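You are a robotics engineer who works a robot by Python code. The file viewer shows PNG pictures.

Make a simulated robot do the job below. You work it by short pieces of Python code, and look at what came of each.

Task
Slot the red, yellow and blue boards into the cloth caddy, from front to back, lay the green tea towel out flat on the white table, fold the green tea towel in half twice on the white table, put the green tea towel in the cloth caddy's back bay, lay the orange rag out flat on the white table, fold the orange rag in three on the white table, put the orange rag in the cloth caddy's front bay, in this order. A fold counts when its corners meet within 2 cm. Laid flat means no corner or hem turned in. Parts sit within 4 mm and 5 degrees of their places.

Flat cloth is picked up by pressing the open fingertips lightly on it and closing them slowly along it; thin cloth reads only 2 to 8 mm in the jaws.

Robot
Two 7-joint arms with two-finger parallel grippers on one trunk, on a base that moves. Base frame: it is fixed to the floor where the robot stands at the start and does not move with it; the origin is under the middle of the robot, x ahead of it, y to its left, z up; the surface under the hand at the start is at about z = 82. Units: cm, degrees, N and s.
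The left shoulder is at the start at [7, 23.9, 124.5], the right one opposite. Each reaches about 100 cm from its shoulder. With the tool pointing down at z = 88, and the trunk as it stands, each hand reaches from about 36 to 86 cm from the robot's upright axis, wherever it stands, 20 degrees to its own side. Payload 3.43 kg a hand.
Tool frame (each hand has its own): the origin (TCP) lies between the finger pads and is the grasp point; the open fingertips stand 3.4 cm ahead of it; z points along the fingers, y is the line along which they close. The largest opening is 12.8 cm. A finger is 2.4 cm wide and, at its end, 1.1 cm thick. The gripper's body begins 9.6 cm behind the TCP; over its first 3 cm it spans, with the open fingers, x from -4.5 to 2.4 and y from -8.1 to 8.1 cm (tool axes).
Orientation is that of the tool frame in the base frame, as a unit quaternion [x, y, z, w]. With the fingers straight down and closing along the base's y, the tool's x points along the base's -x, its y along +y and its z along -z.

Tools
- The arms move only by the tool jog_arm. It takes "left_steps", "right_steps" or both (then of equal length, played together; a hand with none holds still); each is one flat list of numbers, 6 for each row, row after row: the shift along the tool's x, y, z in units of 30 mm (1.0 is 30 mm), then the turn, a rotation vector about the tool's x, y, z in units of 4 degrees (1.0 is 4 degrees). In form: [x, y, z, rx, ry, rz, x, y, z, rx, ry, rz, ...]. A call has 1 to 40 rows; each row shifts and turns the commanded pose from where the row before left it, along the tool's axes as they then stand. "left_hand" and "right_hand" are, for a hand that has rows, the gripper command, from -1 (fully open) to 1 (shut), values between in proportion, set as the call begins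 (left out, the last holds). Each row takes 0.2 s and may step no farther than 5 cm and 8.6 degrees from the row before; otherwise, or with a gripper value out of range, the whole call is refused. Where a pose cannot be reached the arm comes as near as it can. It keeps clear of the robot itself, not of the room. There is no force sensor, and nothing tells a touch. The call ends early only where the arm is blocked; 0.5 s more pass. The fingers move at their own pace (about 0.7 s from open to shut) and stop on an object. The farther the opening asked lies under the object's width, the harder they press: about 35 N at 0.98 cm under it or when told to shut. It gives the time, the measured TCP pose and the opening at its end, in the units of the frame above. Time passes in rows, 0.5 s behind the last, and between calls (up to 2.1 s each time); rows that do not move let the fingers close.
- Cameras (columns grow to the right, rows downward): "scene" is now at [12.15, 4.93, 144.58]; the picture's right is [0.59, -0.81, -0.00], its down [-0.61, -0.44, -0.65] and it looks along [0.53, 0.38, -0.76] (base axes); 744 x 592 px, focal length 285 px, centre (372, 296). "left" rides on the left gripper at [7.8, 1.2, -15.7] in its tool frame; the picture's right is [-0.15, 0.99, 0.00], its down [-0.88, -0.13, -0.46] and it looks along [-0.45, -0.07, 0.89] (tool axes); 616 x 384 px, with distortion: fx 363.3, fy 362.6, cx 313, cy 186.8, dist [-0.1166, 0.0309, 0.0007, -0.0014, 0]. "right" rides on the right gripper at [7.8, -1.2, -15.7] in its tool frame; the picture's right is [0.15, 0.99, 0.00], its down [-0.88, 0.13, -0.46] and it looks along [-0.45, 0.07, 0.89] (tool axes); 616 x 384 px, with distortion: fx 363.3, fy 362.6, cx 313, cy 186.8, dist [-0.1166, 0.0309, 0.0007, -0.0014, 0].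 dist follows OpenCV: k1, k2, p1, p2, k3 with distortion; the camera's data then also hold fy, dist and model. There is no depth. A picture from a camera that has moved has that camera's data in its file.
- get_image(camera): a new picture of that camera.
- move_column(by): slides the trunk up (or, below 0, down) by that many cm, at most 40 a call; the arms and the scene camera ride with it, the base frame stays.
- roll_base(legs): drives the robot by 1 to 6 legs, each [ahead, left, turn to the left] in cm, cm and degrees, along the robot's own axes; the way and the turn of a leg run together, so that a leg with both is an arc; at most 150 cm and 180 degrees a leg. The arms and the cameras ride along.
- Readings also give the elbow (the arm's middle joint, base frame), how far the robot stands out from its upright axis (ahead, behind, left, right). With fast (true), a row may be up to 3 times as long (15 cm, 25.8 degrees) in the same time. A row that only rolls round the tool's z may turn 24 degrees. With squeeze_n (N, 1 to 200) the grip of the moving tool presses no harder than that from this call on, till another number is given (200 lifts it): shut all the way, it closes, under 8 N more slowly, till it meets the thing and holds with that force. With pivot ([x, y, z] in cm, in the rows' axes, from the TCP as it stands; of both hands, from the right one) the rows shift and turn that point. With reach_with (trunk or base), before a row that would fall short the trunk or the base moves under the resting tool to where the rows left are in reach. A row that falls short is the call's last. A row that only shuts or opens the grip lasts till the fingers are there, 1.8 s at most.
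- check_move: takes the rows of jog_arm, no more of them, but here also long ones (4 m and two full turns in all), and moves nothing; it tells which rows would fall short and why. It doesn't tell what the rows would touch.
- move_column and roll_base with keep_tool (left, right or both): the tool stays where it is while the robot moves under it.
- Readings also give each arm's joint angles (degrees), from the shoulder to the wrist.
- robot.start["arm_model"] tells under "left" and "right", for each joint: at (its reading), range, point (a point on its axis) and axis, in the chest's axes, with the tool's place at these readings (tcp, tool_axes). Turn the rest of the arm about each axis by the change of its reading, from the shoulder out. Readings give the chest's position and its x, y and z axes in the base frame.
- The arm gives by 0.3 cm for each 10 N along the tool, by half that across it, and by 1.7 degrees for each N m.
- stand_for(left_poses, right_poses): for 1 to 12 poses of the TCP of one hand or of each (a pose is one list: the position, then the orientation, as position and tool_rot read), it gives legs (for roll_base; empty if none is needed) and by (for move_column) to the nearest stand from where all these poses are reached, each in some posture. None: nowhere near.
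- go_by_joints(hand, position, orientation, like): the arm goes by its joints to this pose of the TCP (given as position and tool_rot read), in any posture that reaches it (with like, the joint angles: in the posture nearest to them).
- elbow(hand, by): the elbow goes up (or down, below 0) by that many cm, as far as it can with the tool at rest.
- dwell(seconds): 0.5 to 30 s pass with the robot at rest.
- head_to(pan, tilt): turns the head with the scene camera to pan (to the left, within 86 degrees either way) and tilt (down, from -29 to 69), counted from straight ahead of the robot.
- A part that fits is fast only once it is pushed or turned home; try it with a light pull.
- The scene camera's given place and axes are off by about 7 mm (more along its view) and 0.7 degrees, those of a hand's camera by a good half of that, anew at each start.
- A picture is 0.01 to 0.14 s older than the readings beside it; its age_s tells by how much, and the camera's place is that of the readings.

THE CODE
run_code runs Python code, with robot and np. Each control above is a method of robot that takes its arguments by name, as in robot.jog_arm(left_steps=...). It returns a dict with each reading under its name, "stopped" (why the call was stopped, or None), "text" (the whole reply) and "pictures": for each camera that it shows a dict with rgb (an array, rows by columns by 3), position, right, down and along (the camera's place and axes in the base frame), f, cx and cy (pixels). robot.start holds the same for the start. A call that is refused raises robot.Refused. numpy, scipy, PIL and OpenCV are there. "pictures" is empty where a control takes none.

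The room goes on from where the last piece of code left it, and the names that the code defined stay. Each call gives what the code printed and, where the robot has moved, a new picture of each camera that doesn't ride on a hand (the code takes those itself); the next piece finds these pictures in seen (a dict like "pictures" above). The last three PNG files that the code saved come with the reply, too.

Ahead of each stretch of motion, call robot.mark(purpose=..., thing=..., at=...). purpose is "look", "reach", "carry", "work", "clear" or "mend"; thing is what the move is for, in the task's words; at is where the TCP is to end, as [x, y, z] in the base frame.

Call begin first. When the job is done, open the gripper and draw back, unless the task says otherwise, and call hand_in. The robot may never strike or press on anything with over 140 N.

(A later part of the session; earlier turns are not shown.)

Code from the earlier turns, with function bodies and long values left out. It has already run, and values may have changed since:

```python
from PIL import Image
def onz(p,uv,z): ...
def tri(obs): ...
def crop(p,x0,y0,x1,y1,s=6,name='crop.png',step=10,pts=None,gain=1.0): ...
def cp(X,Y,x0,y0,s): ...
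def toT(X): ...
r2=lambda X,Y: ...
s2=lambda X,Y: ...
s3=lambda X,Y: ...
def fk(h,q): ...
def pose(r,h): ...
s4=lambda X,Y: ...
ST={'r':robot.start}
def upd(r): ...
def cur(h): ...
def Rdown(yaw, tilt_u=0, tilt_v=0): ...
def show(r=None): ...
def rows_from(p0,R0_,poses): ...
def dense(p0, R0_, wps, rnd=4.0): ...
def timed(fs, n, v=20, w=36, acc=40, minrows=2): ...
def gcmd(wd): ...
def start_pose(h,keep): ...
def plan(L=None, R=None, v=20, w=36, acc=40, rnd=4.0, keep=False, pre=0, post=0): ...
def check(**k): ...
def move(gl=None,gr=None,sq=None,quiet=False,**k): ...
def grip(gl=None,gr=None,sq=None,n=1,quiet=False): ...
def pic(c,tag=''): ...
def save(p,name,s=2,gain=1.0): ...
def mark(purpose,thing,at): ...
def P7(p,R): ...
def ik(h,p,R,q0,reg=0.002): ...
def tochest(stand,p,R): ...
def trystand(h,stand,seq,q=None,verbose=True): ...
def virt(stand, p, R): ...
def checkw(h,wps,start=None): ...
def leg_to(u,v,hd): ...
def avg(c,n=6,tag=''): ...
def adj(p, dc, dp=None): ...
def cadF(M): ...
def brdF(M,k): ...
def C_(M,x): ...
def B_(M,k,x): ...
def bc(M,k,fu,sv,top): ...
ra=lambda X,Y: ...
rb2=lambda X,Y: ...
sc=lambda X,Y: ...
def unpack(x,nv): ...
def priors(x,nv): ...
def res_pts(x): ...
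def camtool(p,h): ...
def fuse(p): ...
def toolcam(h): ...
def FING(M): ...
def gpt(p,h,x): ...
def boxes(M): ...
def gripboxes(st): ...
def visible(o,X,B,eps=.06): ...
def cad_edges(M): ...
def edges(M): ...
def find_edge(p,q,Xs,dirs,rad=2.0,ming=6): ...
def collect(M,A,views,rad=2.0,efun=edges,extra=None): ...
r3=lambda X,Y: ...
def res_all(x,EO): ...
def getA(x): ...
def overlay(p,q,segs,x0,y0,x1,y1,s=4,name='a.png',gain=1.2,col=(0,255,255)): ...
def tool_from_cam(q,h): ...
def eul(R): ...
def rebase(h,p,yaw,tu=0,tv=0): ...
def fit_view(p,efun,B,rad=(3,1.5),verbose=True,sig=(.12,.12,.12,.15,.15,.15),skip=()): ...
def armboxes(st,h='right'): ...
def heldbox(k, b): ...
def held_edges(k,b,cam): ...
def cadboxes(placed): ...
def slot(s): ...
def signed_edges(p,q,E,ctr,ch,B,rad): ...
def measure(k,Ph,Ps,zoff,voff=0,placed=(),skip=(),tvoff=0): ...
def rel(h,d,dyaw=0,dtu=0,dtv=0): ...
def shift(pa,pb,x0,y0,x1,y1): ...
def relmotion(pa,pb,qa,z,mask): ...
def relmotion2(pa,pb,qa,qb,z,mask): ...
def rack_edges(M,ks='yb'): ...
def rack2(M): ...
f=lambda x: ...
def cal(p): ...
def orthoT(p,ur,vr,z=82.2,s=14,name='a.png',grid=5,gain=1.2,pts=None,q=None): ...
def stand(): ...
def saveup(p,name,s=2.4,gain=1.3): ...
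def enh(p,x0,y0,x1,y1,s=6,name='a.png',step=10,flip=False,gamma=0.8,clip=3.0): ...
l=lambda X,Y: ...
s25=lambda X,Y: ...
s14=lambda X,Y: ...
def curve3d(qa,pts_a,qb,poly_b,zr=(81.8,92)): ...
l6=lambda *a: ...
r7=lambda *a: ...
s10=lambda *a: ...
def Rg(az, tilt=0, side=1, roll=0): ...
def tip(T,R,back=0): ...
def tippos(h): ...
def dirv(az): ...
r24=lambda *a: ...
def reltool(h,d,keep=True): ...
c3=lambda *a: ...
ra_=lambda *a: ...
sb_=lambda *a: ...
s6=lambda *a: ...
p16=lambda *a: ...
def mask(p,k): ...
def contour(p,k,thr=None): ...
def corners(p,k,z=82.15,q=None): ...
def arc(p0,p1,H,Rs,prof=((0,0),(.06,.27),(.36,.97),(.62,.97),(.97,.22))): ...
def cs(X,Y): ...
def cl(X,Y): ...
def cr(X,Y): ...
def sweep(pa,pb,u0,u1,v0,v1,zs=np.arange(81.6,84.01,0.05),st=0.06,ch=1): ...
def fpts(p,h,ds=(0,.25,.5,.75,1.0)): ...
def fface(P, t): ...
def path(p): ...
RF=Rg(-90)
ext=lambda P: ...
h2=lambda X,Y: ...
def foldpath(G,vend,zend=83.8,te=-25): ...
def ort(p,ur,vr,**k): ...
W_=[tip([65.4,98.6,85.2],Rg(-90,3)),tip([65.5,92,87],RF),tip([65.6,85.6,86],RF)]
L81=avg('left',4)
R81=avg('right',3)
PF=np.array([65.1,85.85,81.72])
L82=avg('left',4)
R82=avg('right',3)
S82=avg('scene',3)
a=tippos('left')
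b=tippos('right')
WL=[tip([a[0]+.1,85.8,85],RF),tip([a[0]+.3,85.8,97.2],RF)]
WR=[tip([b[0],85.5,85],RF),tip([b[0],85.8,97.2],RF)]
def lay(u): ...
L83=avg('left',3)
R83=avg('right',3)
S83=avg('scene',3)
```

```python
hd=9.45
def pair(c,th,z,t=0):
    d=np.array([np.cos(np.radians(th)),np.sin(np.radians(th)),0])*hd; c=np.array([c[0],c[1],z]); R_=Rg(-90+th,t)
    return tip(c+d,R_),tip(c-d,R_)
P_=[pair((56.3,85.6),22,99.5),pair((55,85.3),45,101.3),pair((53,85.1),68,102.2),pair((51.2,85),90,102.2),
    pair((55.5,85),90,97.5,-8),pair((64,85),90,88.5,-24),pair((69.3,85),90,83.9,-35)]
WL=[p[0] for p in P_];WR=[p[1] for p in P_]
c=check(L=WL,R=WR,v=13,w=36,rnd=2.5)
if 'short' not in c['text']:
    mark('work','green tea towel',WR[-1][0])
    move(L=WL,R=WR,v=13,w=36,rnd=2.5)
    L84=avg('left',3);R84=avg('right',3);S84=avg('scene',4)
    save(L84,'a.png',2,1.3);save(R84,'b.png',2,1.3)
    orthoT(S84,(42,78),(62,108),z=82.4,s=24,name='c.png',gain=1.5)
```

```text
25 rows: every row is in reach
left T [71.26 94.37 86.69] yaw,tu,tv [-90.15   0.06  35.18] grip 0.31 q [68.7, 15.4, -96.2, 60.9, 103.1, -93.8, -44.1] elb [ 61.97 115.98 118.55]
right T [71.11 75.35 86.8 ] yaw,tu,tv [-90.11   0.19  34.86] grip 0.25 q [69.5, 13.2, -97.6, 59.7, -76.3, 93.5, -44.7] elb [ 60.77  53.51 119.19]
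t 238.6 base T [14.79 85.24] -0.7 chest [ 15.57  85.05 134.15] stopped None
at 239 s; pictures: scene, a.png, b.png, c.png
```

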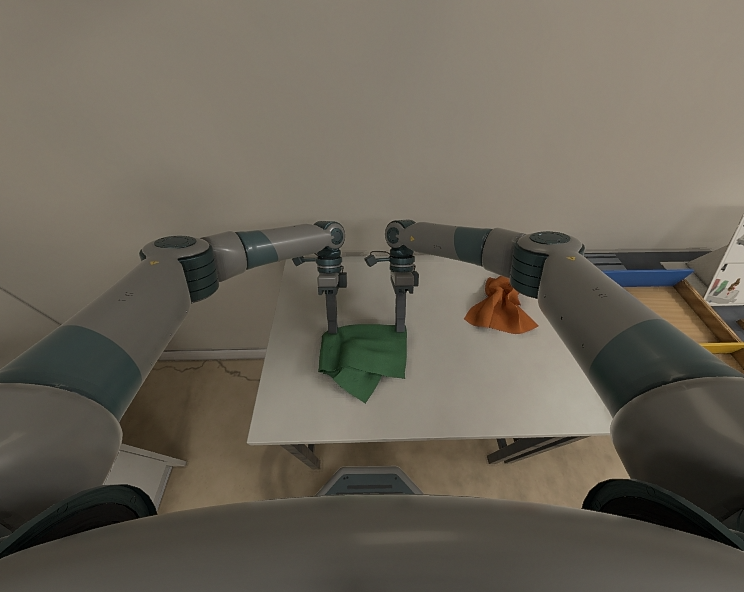

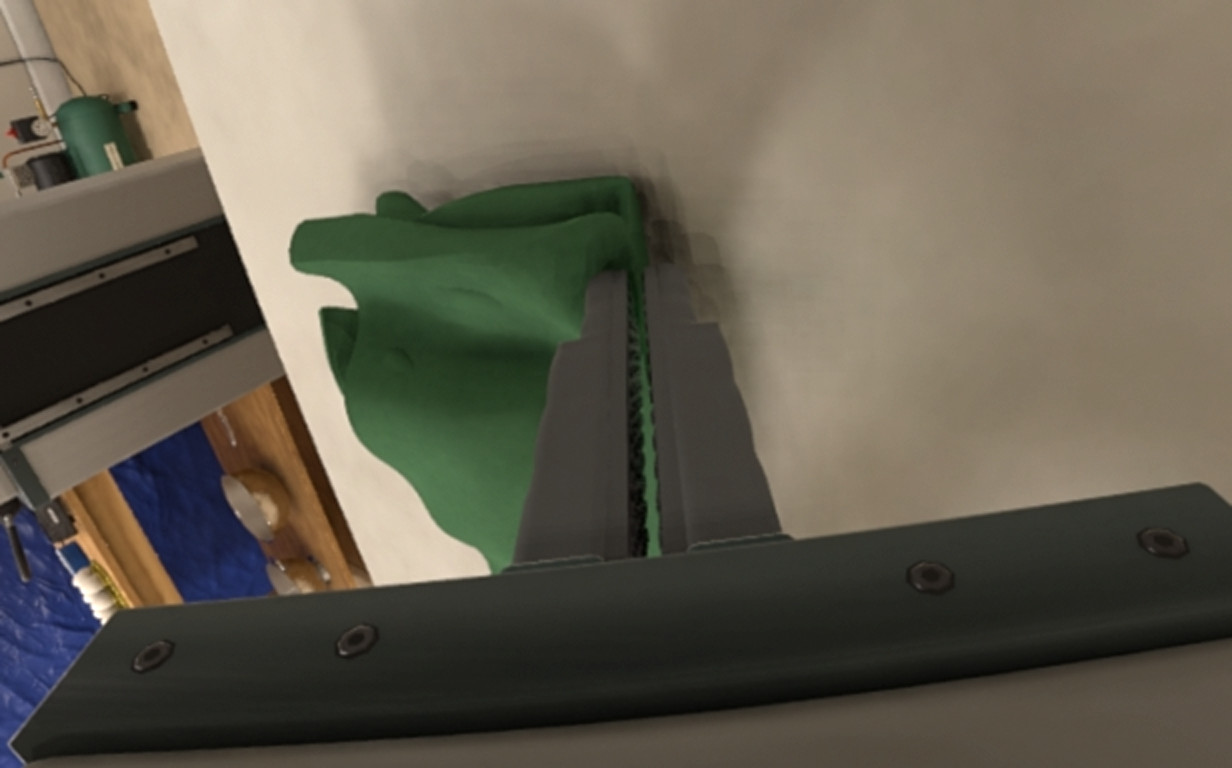

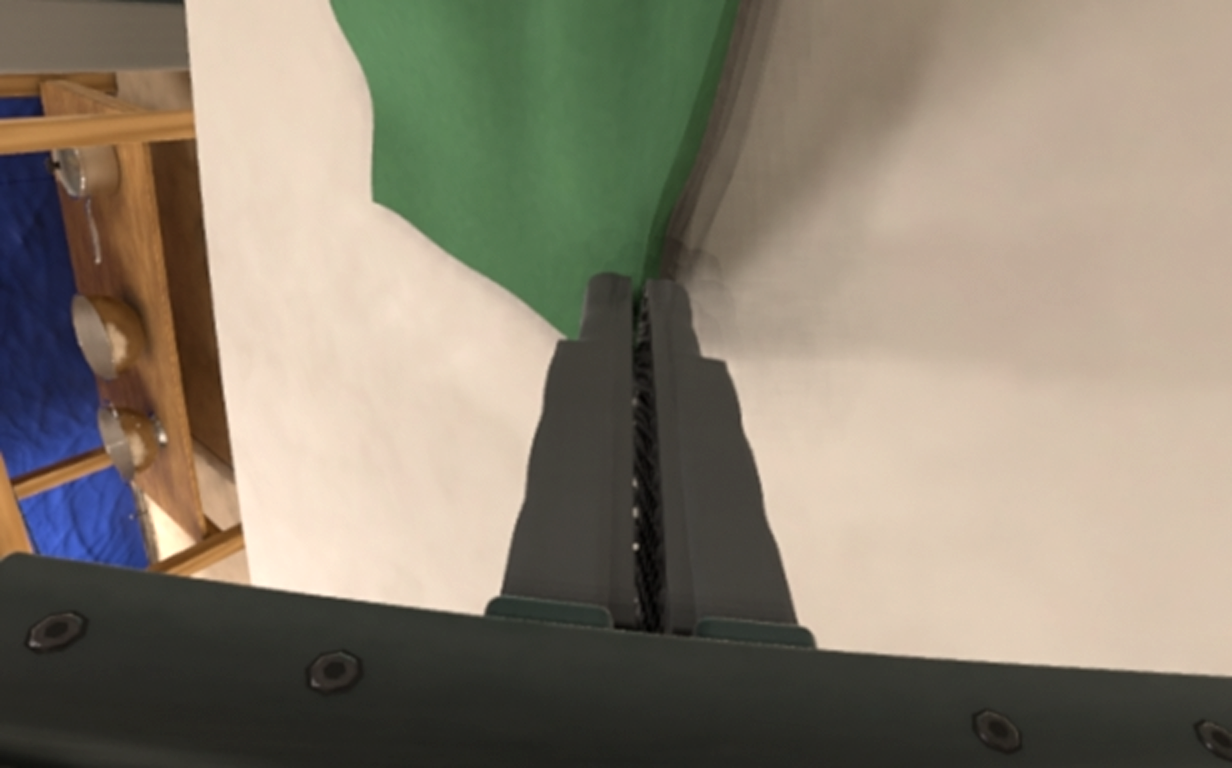

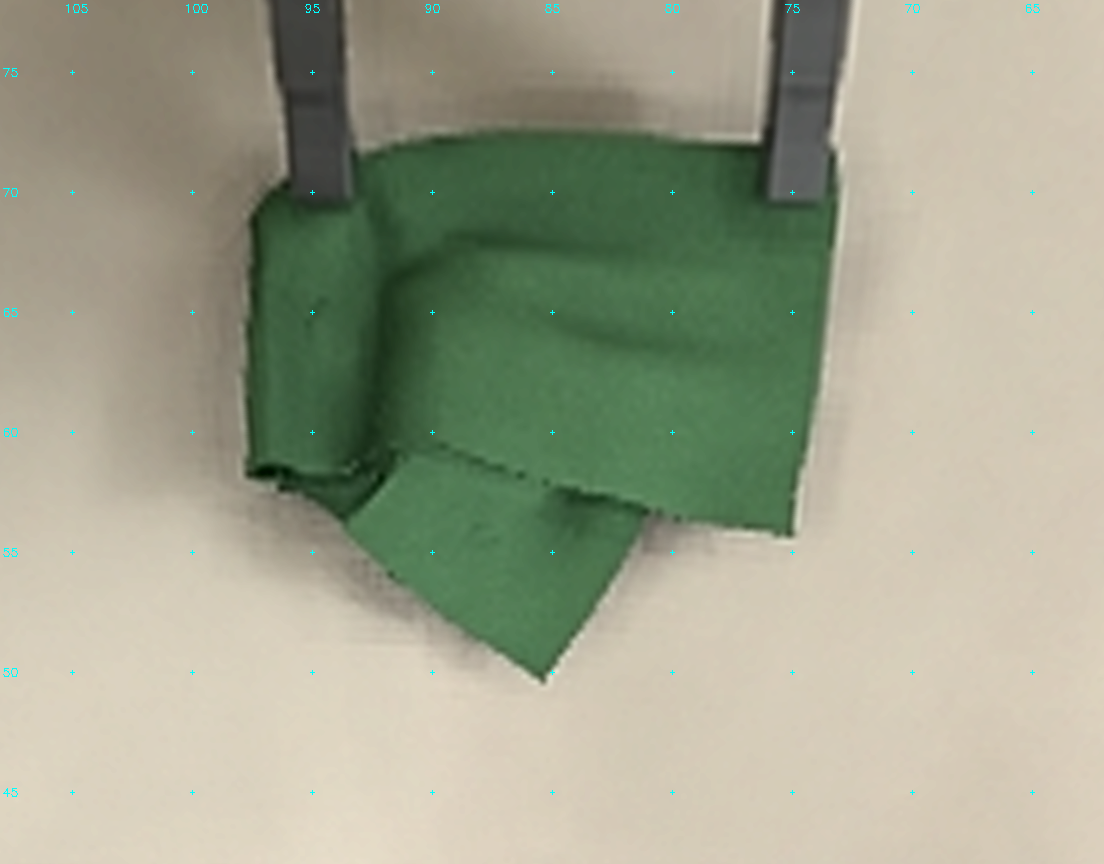

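```python
RA=Rg(-90,0,1,-7);RBn=Rg(-90,0,-1,7)
print(toT(RA[:,2]),toT(RA[:,0]),toT(RBn[:,2]),toT(RBn[:,0]))
WL=[tip([71.3,94.45,85],Rg(0,-35)),tip([73.5,94.6,88.5],Rg(-10,-25)),tip([73,96,92],Rg(-55,-8,1,-4)),tip([71,96.5,91],RA)]
WR=[tip([71.3,75.55,85],Rg(0,-35)),tip([72,76.5,89],Rg(8,-25)),tip([61,83,93],Rg(55,-5,1,-3)),tip([59.5,96,91],RBn)]
c=check(L=WL,R=WR,v=16,w=38,rnd=2.5)
if 'short' not in c['text']:
    mark('mend','green tea towel',WR[-1][0])
    move(L=WL,R=WR,gl=3.6,gr=3.6,v=16,w=38,rnd=2.5)
    L85=avg('left',4);R85=avg('right',4);S85=avg('scene',4)
    save(L85,'a.png',2,1.3);save(R85,'b.png',2,1.3)
    orthoT(S85,(42,78),(62,108),z=82.4,s=24,name='c.png',gain=1.5)
```

```text
[-0.12 -0.   -0.99] [ 0.99  0.   -0.12] [ 0.12  0.   -0.99] [-0.99  0.   -0.12]
17 rows: every row is in reach
left T [71.59 96.41 94.03] yaw,tu,tv [-179.94   -0.12    6.8 ] grip 3.62 q [78.6, 29.8, -98.8, 98.7, 84.1, -79.5, -108.9] elb [ 60.82 126.53 126.02]
right T [58.96 96.16 94.12] yaw,tu,tv [ 0.2  -0.12 -7.01] grip 3.56 q [80.4, -1.2, -106.6, 106.5, -111.0, 80.0, -69.1] elb [ 63.99  64.15 125.62]
t 243.2 base T [14.79 85.24] -0.7 chest [ 15.54  85.2  133.9 ] stopped None
at 243 s; pictures: scene, a.png, b.png, c.png
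```

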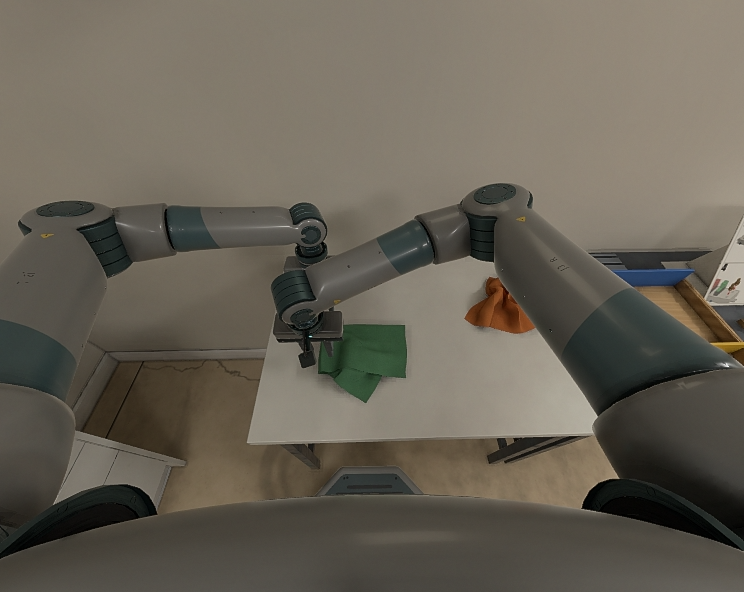

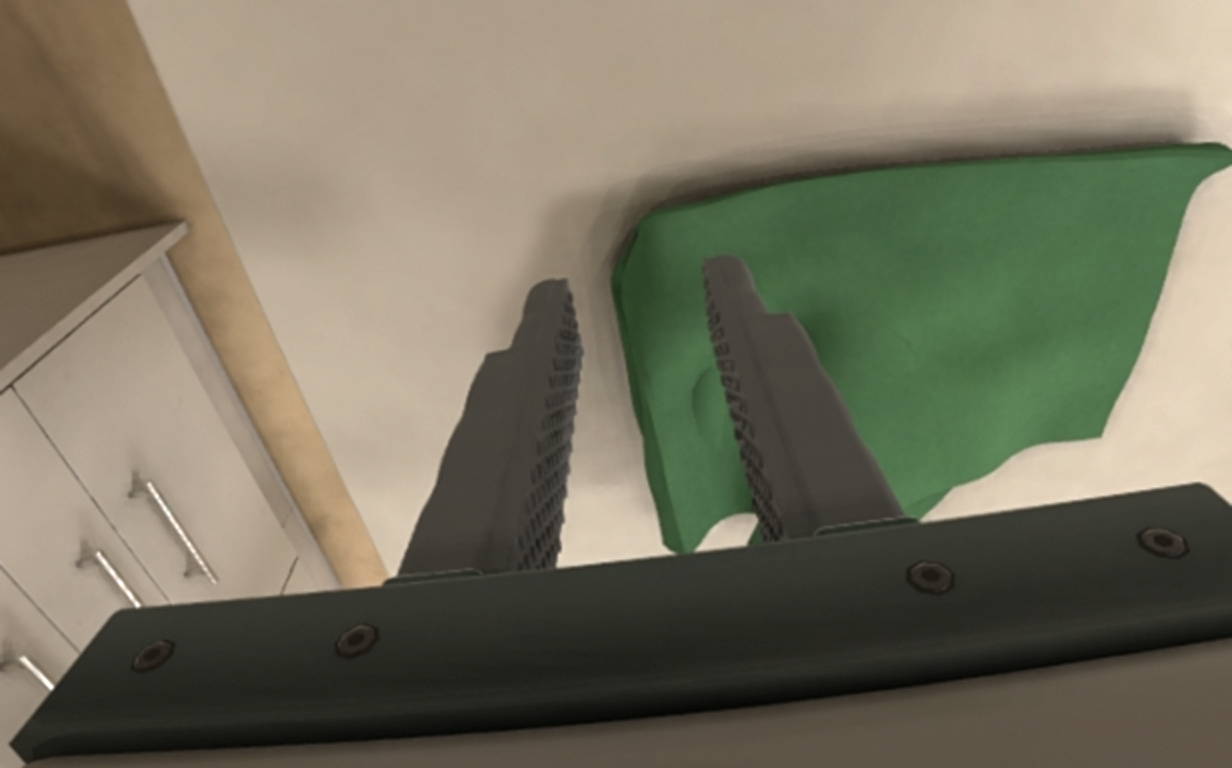

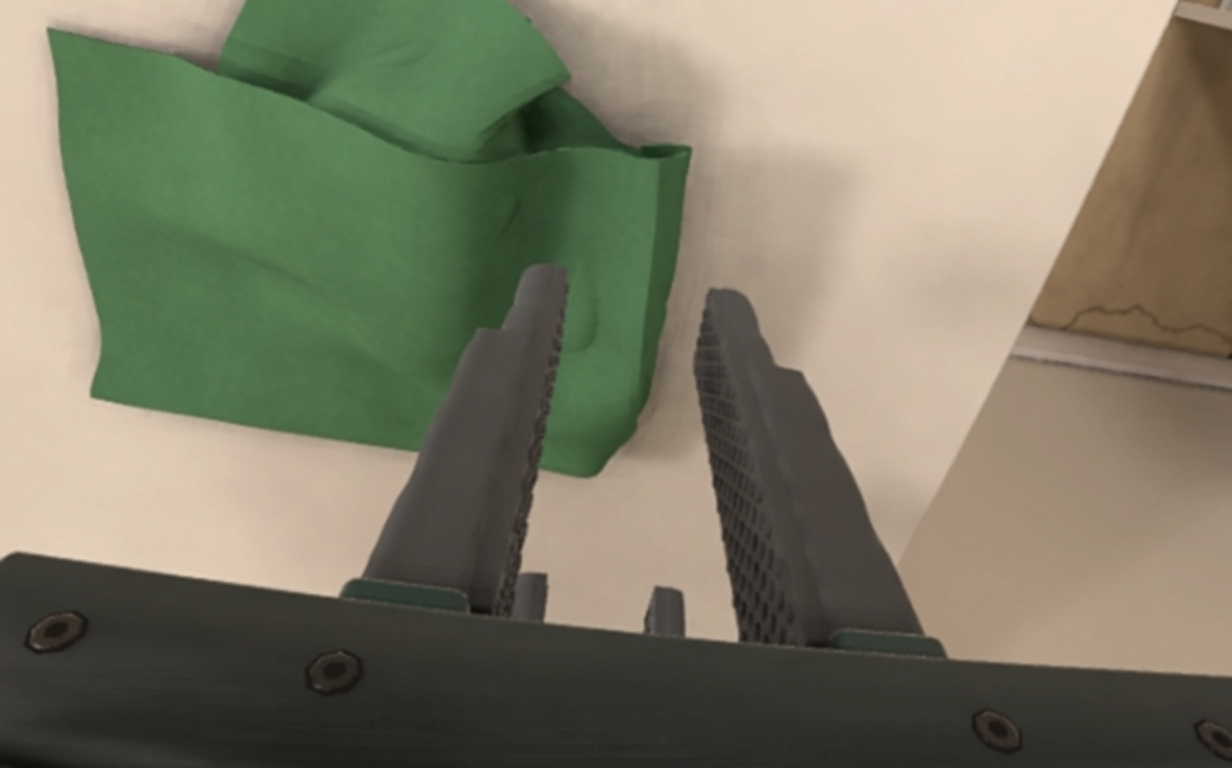

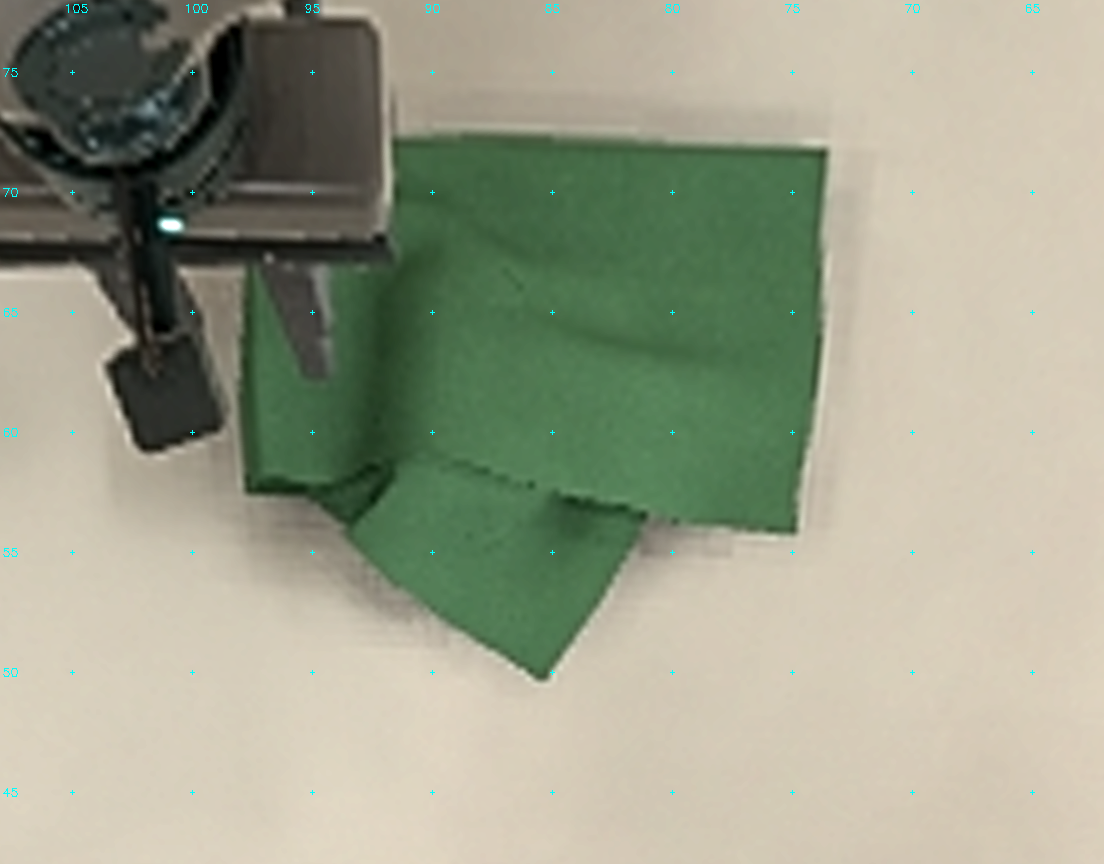

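```python
enh(R85,190,0,380,130,s=7,name='a.png',gamma=.65)
enh(L85,290,80,470,290,s=5,name='b.png',gamma=.65)
enh(S84,305,315,420,410,s=10,name='c.png',gamma=.65)
```

```text
at 243 s; pictures: a.png, b.png, c.png
```

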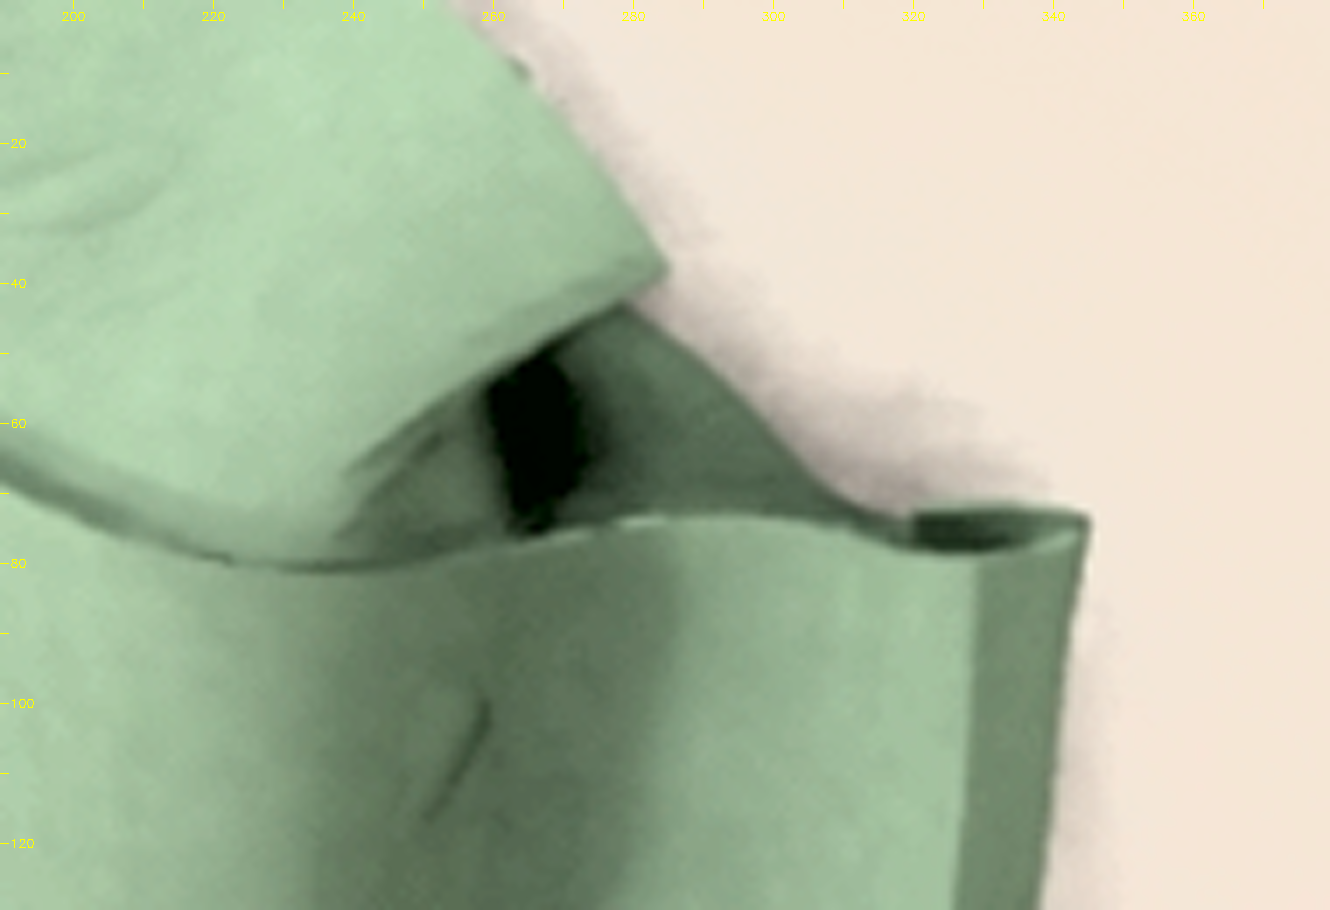

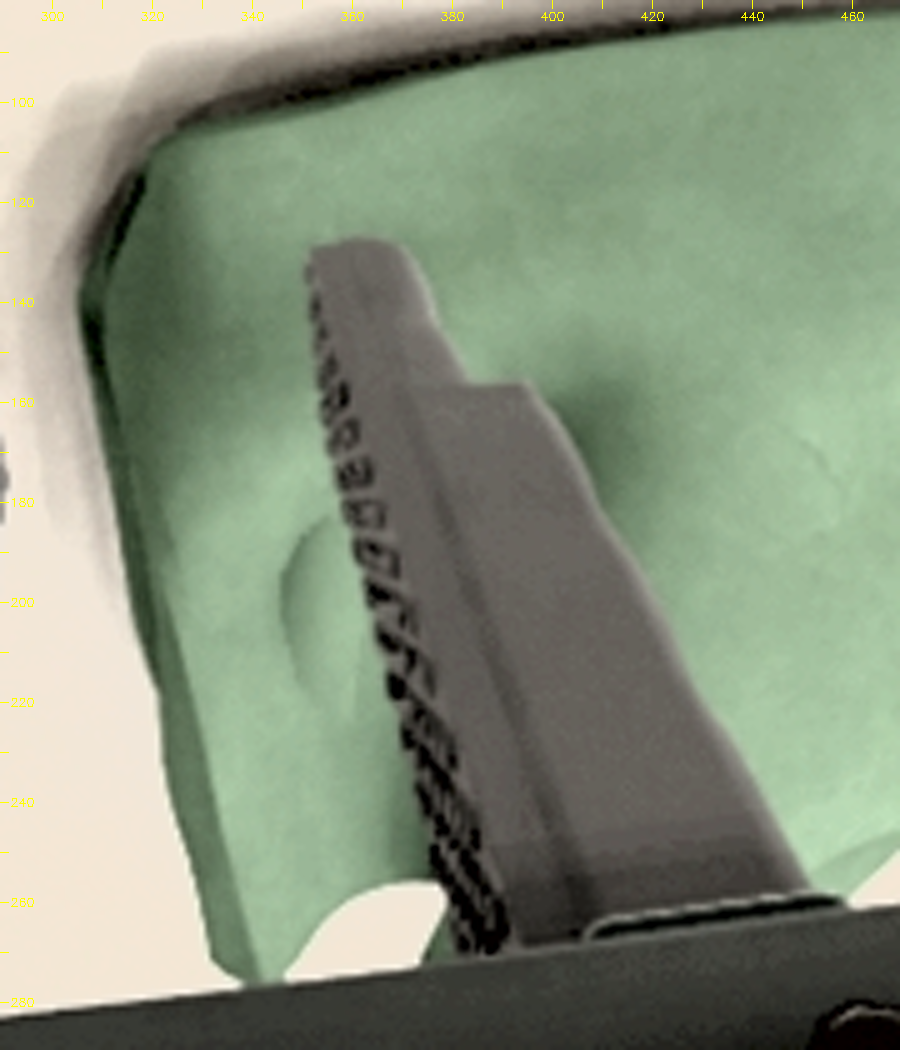

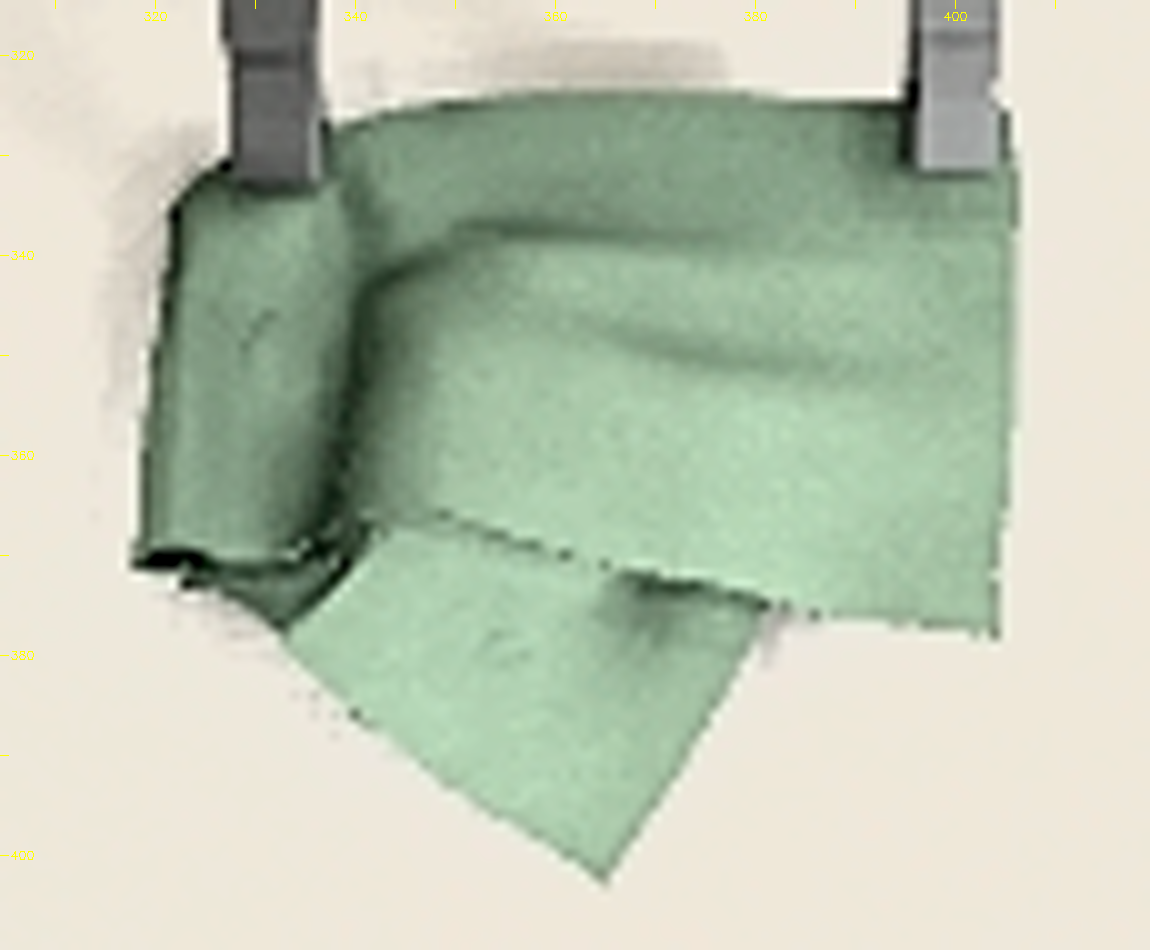

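```python
qL,qR,qS,qS4,qL4=cal(L85),cal(R85),cal(S85),cal(S84),cal(L84)
cr=lambda X,Y:cp(X,Y,190,0,7);cl=lambda X,Y:cp(X,Y,290,80,5);cs=lambda X,Y:cp(X,Y,305,315,10)
for nm,o in dict(
 tubetip=[(qR,cr(1088,522)),(qL,cl(211,958))],
 tubetop=[(qR,cr(978,552)),(qL,cl(255,985))],
 pleat=[(qR,cr(668,268)),(qS4,cs(287,633))],
 tubeS84=[(qS4,cs(132,567)),(qL4,h2(291,255))],
 lowS84=[(qS4,cs(182,584)),(qL4,h2(378,197))],
 Acorner=[(qR,h2(600,472)),(qL,cl(155,150))],
 A2=[(qR,h2(637,428)),(qL,cl(80,295))],
 far_r=[(qR,h2(92,396)),(qL,h2(1228,152))],
 ).items():
    X,e=tri(o); print(nm,toT(X),e)
enh(S85,305,340,370,400,s=16,name='a.png',gamma=.65)
enh(L84,135,80,330,200,s=6,name='b.png',gamma=.65)
```

```text
tubetip [56.18 97.26 85.64] [0.16, 0.16]
tubetop [56.32 96.4  86.52] [0.05, 0.05]
pleat [54.84 93.37 85.46] [0.28, 0.28]
tubeS84 [56.45 96.61 86.72] [0.37, 0.37]
lowS84 [57.33 96.77 82.95] [0.48, 0.48]
Acorner [71.12 96.26 84.03] [0.16, 0.16]
A2 [68.78 97.62 83.59] [0.07, 0.07]
far_r [70.86 73.86 83.85] [0.03, 0.03]
at 243 s; pictures: a.png, b.png
```

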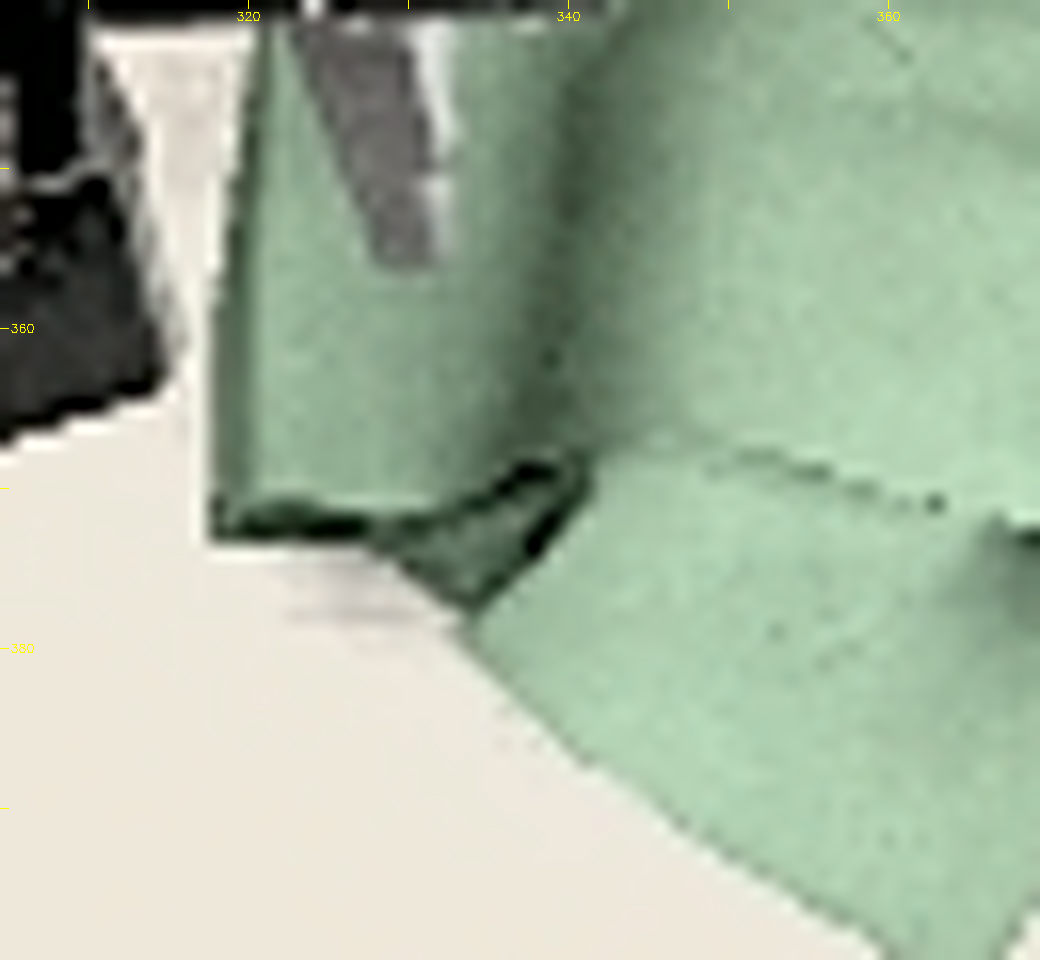

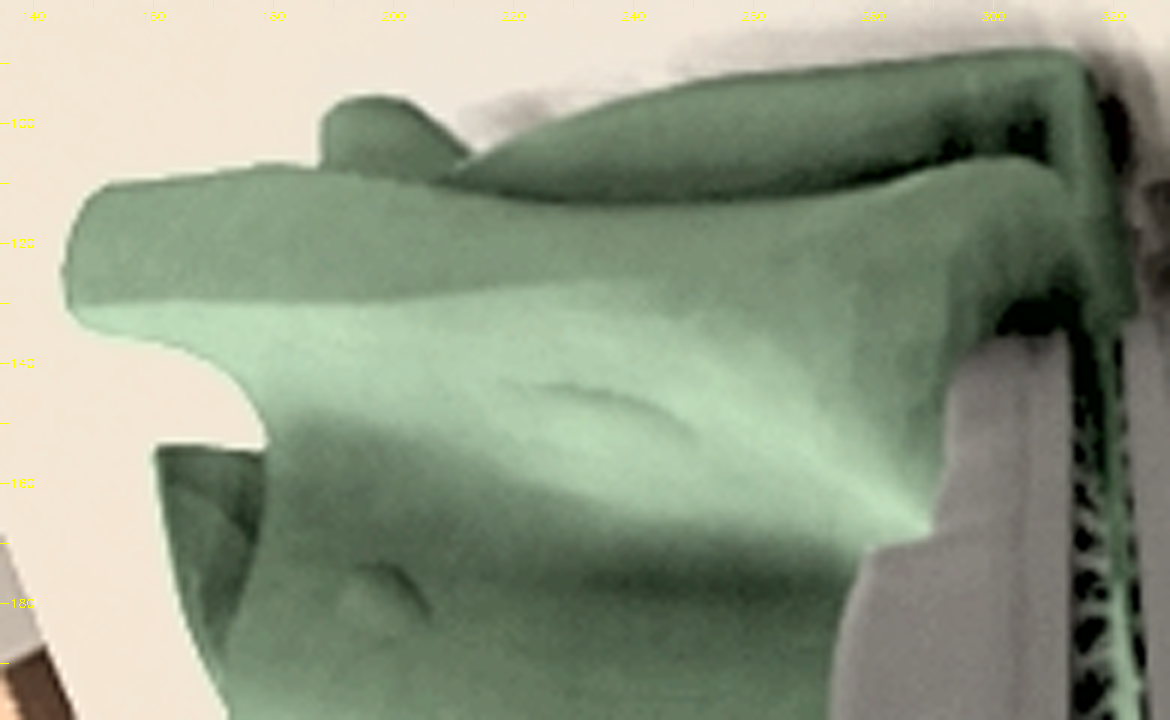

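```python
c4=lambda X,Y:cp(X,Y,135,80,6)
pts=[c4(*p) for p in [(1075,50),(900,65),(720,78),(600,103),(520,130),(468,158),(440,125),(385,96),(335,105),(320,150)]]
print(toT(qL4['position']))
for z in (82.3,82.9,83.5): print(z,toT(onz(qL4,np.array(pts),z))[:,:2].round(1).tolist())
pts=[cl(*p) for p in [(150,165),(80,290),(100,430),(130,590),(160,700)]]
for z in (82.6,83.3): print(z,toT(onz(qL,np.array(pts),z))[:,:2].round(1).tolist())
print(curve3d(qR,[cr(1088,522),h2(680,220),h2(665,300),h2(655,370)],qL,[cl(211,958),cl(170,790),cl(160,690),cl(135,540),cl(110,400),cl(100,300)]))
print(curve3d(qR,[cr(978,552),cr(955,905),h2(645,280),h2(640,370)],qL,[cl(255,985),cl(200,740),cl(160,540),cl(115,380)]))
for z in (82.3,83,83.7): print(z,toT(onz(qS4,np.array([cs(182,584),cs(200,590),cs(240,600),cs(287,633)]),z))[:,:2].round(1).tolist())
print(curve3d(qR,[cr(900,527),cr(820,490),cr(720,375),cr(625,302)],qS,[cp(370,545,305,340,16),cp(420,575,305,340,16),cp(470,610,305,340,16)]))
```

```text
[ 80.87 102.03  99.07]
82.3 [[68.4, 97.7], [66.2, 97.6], [63.6, 97.4], [61.5, 97.2], [60.0, 96.8], [58.9, 96.5], [58.5, 96.9], [57.6, 97.2], [56.5, 97.1], [55.9, 96.5]]
82.9 [[68.8, 97.9], [66.7, 97.7], [64.2, 97.6], [62.2, 97.3], [60.8, 97.0], [59.7, 96.7], [59.3, 97.1], [58.4, 97.4], [57.4, 97.3], [56.8, 96.7]]
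83.5 [[69.3, 98.0], [67.2, 97.9], [64.8, 97.8], [62.9, 97.5], [61.5, 97.2], [60.5, 96.9], [60.1, 97.2], [59.2, 97.6], [58.2, 97.5], [57.7, 96.9]]
82.6 [[70.3, 96.2], [68.4, 97.6], [65.8, 97.7], [62.5, 97.6], [59.9, 97.4]]
83.3 [[70.6, 96.2], [68.7, 97.6], [66.2, 97.6], [63.0, 97.6], [60.5, 97.4]]
[[57.2  97.79 82.11  2.36]
 [59.09 97.69 84.2   2.92]
 [61.07 97.47 86.4   2.3 ]
 [62.68 97.39 88.22  3.05]]
[[57.2  96.64 83.67  0.06]
 [61.76 97.18 81.83  2.3 ]
 [62.72 97.04 81.88  0.5 ]
 [66.6  97.46 82.46  1.9 ]]
82.3 [[57.7, 96.4], [57.5, 95.9], [57.2, 94.9], [56.3, 93.6]]
83 [[57.4, 96.3], [57.2, 95.8], [56.9, 94.8], [56.0, 93.5]]
83.7 [[57.1, 96.2], [56.9, 95.7], [56.7, 94.7], [55.7, 93.4]]
[[57.65 95.93 81.8   2.69]
 [57.03 95.07 83.03  0.15]
 [54.53 94.25 89.06  0.37]
 [53.7  93.67 90.88  0.01]]
at 243 s; pictures: none, as the robot has not moved
```

```python
RA=Rg(-90,7.5,1,-7);RBn=Rg(-90,7.5,-1,7)
GA=np.array([69.4,96.5,82.3]);GB=np.array([59.0,96.2,82.4])
WL=[tip(GA+[0.2,0.3,4],RA),tip(GA,RA)];WR=[tip(GB+[0,0.4,4.5],RBn),tip(GB,RBn)]
c=check(L=WL,R=WR,v=8,w=20)
if 'short' not in c['text']:
    mark('reach','green tea towel',WR[-1][0])
    move(L=WL,R=WR,v=7,w=20,acc=15,rnd=1.5)
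    print(tippos('left'),tippos('right'))
    L86=avg('left',3);R86=avg('right',3);S86=avg('scene',3)
    enh(L86,220,60,440,220,s=5,name='a.png',gamma=.65);enh(R86,180,20,420,220,s=5,name='b.png',gamma=.65)
    enh(S86,295,300,420,410,s=9,name='c.png',gamma=.65)
```

```text
7 rows: every row is in reach
left T [69.65 97.16 85.87] yaw,tu,tv [179.28  -7.3    7.24] grip 3.63 q [69.5, 32.5, -99.2, 96.2, 79.4, -68.5, -114.2] elb [ 58.18 128.49 120.44]
right T [58.67 96.38 85.89] yaw,tu,tv [ 0.9  -7.68 -6.9 ] grip 3.54 q [74.0, -7.2, -113.9, 94.8, -113.3, 79.9, -71.8] elb [ 61.82  68.36 121.36]
t 245.4 base T [14.79 85.24] -0.7 chest [ 15.54  85.19 134.37] stopped None
[69.23 96.74 82.57] [59.07 95.94 82.59]
at 246 s; pictures: scene, a.png, b.png, c.png
```

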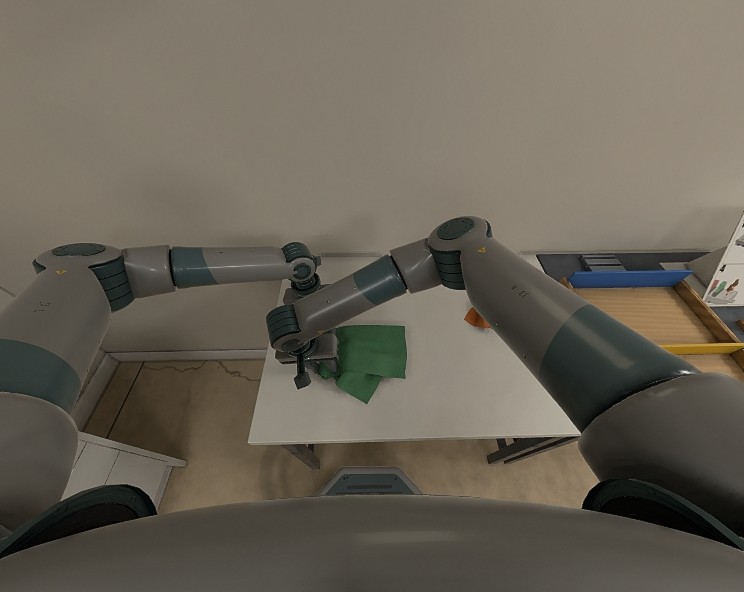

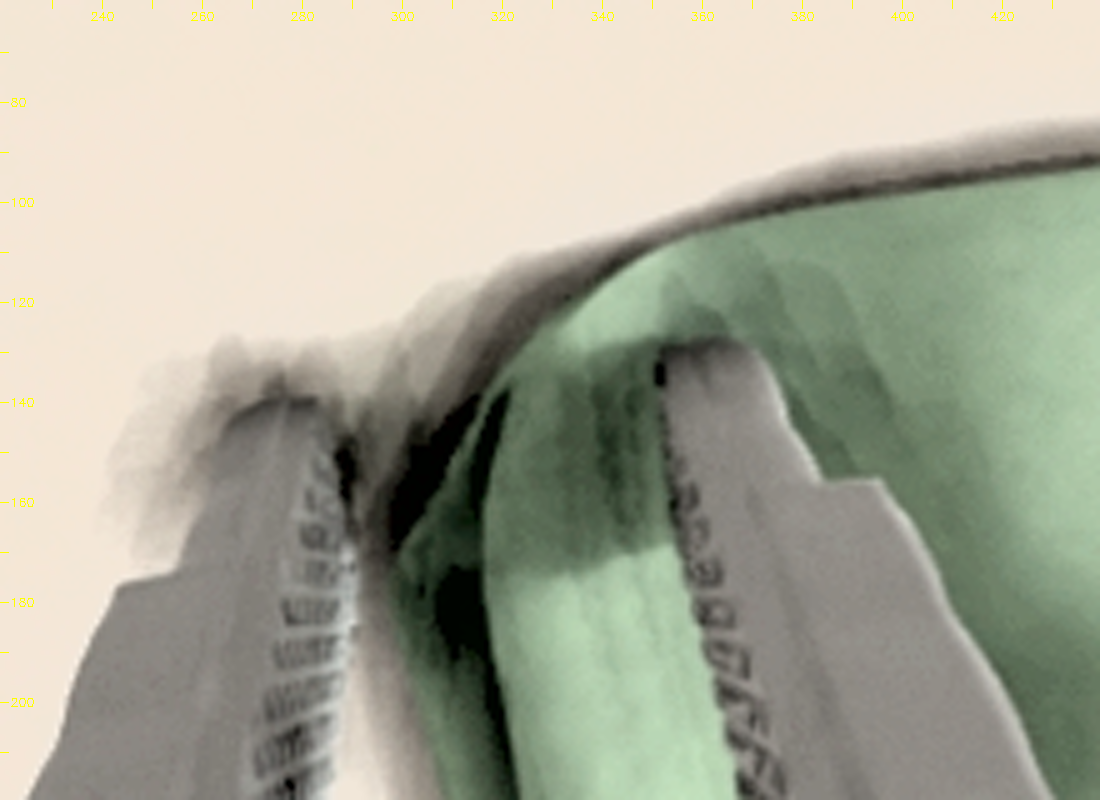

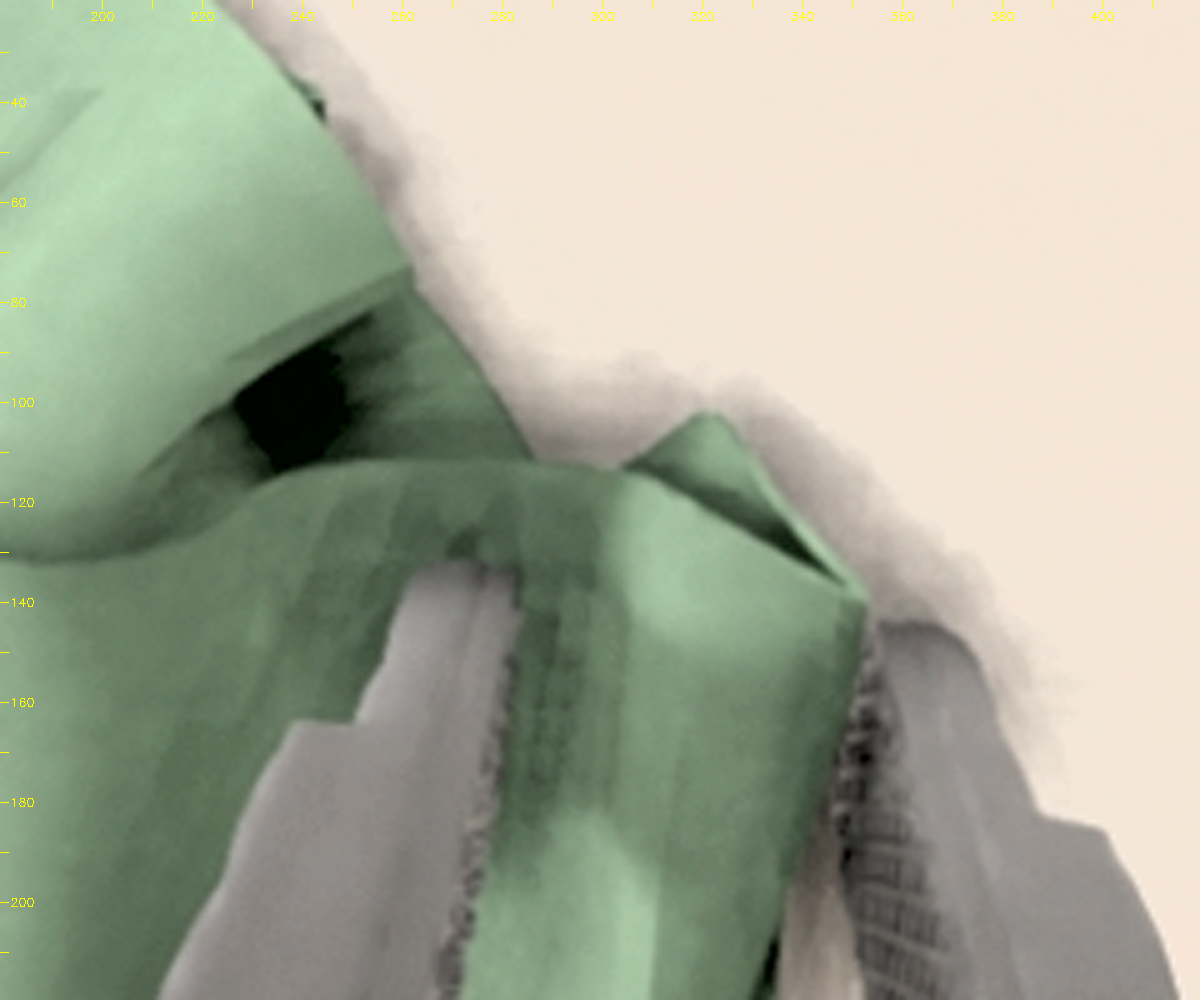

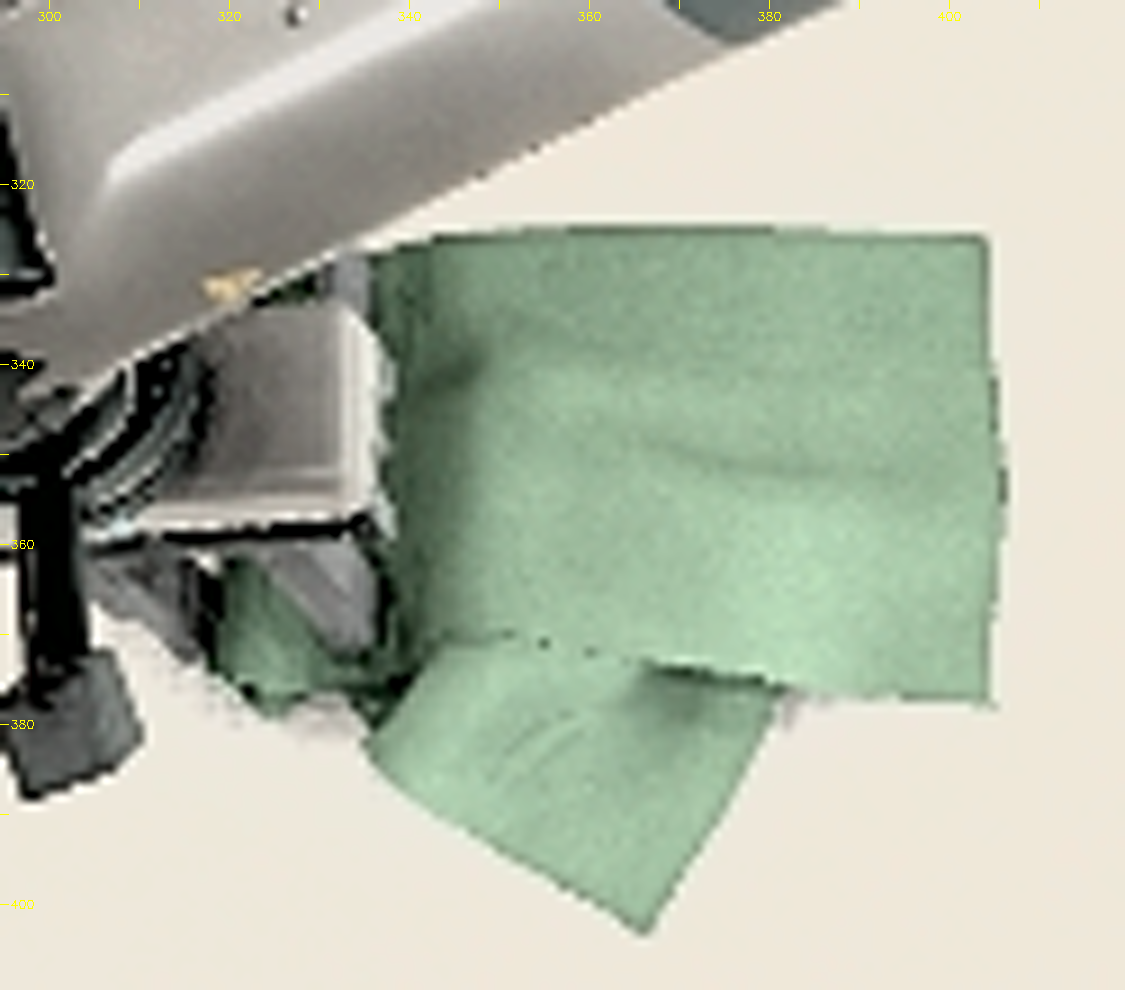

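```python
mark('work','green tea towel',WR[-1][0])
move(L=[rel('left',[0,-.5,-.08])],R=[rel('right',[0,-.35,-.15])],gl=1.9,gr=1.9,sq=25,v=3,keep=True,quiet=True)
print(ST['r']['left_grip_width'],ST['r']['right_grip_width'],tippos('left'),tippos('right'))
R87=avg('right',2);L87=avg('left',2)
grip(gl=0,gr=0,sq=200)
print(tippos('left'),tippos('right'))
L88=avg('left',3);R88=avg('right',3);S88=avg('scene',3)
A=[enh(p,230,60,400,220,s=4,name='t.png',gamma=.65) for p in (L87,L88)];B=[enh(p,230,60,400,220,s=4,name='t.png',gamma=.65) for p in (R87,R88)]
Image.fromarray(np.hstack(A)).save('a.png');Image.fromarray(np.hstack(B)).save('b.png')
_=enh(S88,295,300,420,410,s=9,name='c.png',gamma=.65)
```

```text
1.72 2.0 [69.31 96.16 82.46] [58.96 95.92 82.47]
left T [69.6  96.58 85.83] yaw,tu,tv [179.16  -7.79   6.83] grip 0.76 q [69.2, 32.2, -98.9, 96.2, 79.1, -68.0, -114.0] elb [ 58.2  128.22 120.58]
right T [58.59 96.15 85.91] yaw,tu,tv [ 1.01 -7.77 -6.79] grip 1.21 q [74.1, -7.0, -113.9, 94.8, -113.0, 79.9, -72.0] elb [ 61.83  68.48 121.66]
t 251.6 base T [14.79 85.24] -0.7 chest [ 15.45  85.15 134.35] stopped None
[69.2  96.13 82.53] [58.98 95.7  82.61]
at 252 s; pictures: scene, a.png, b.png, c.png
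```

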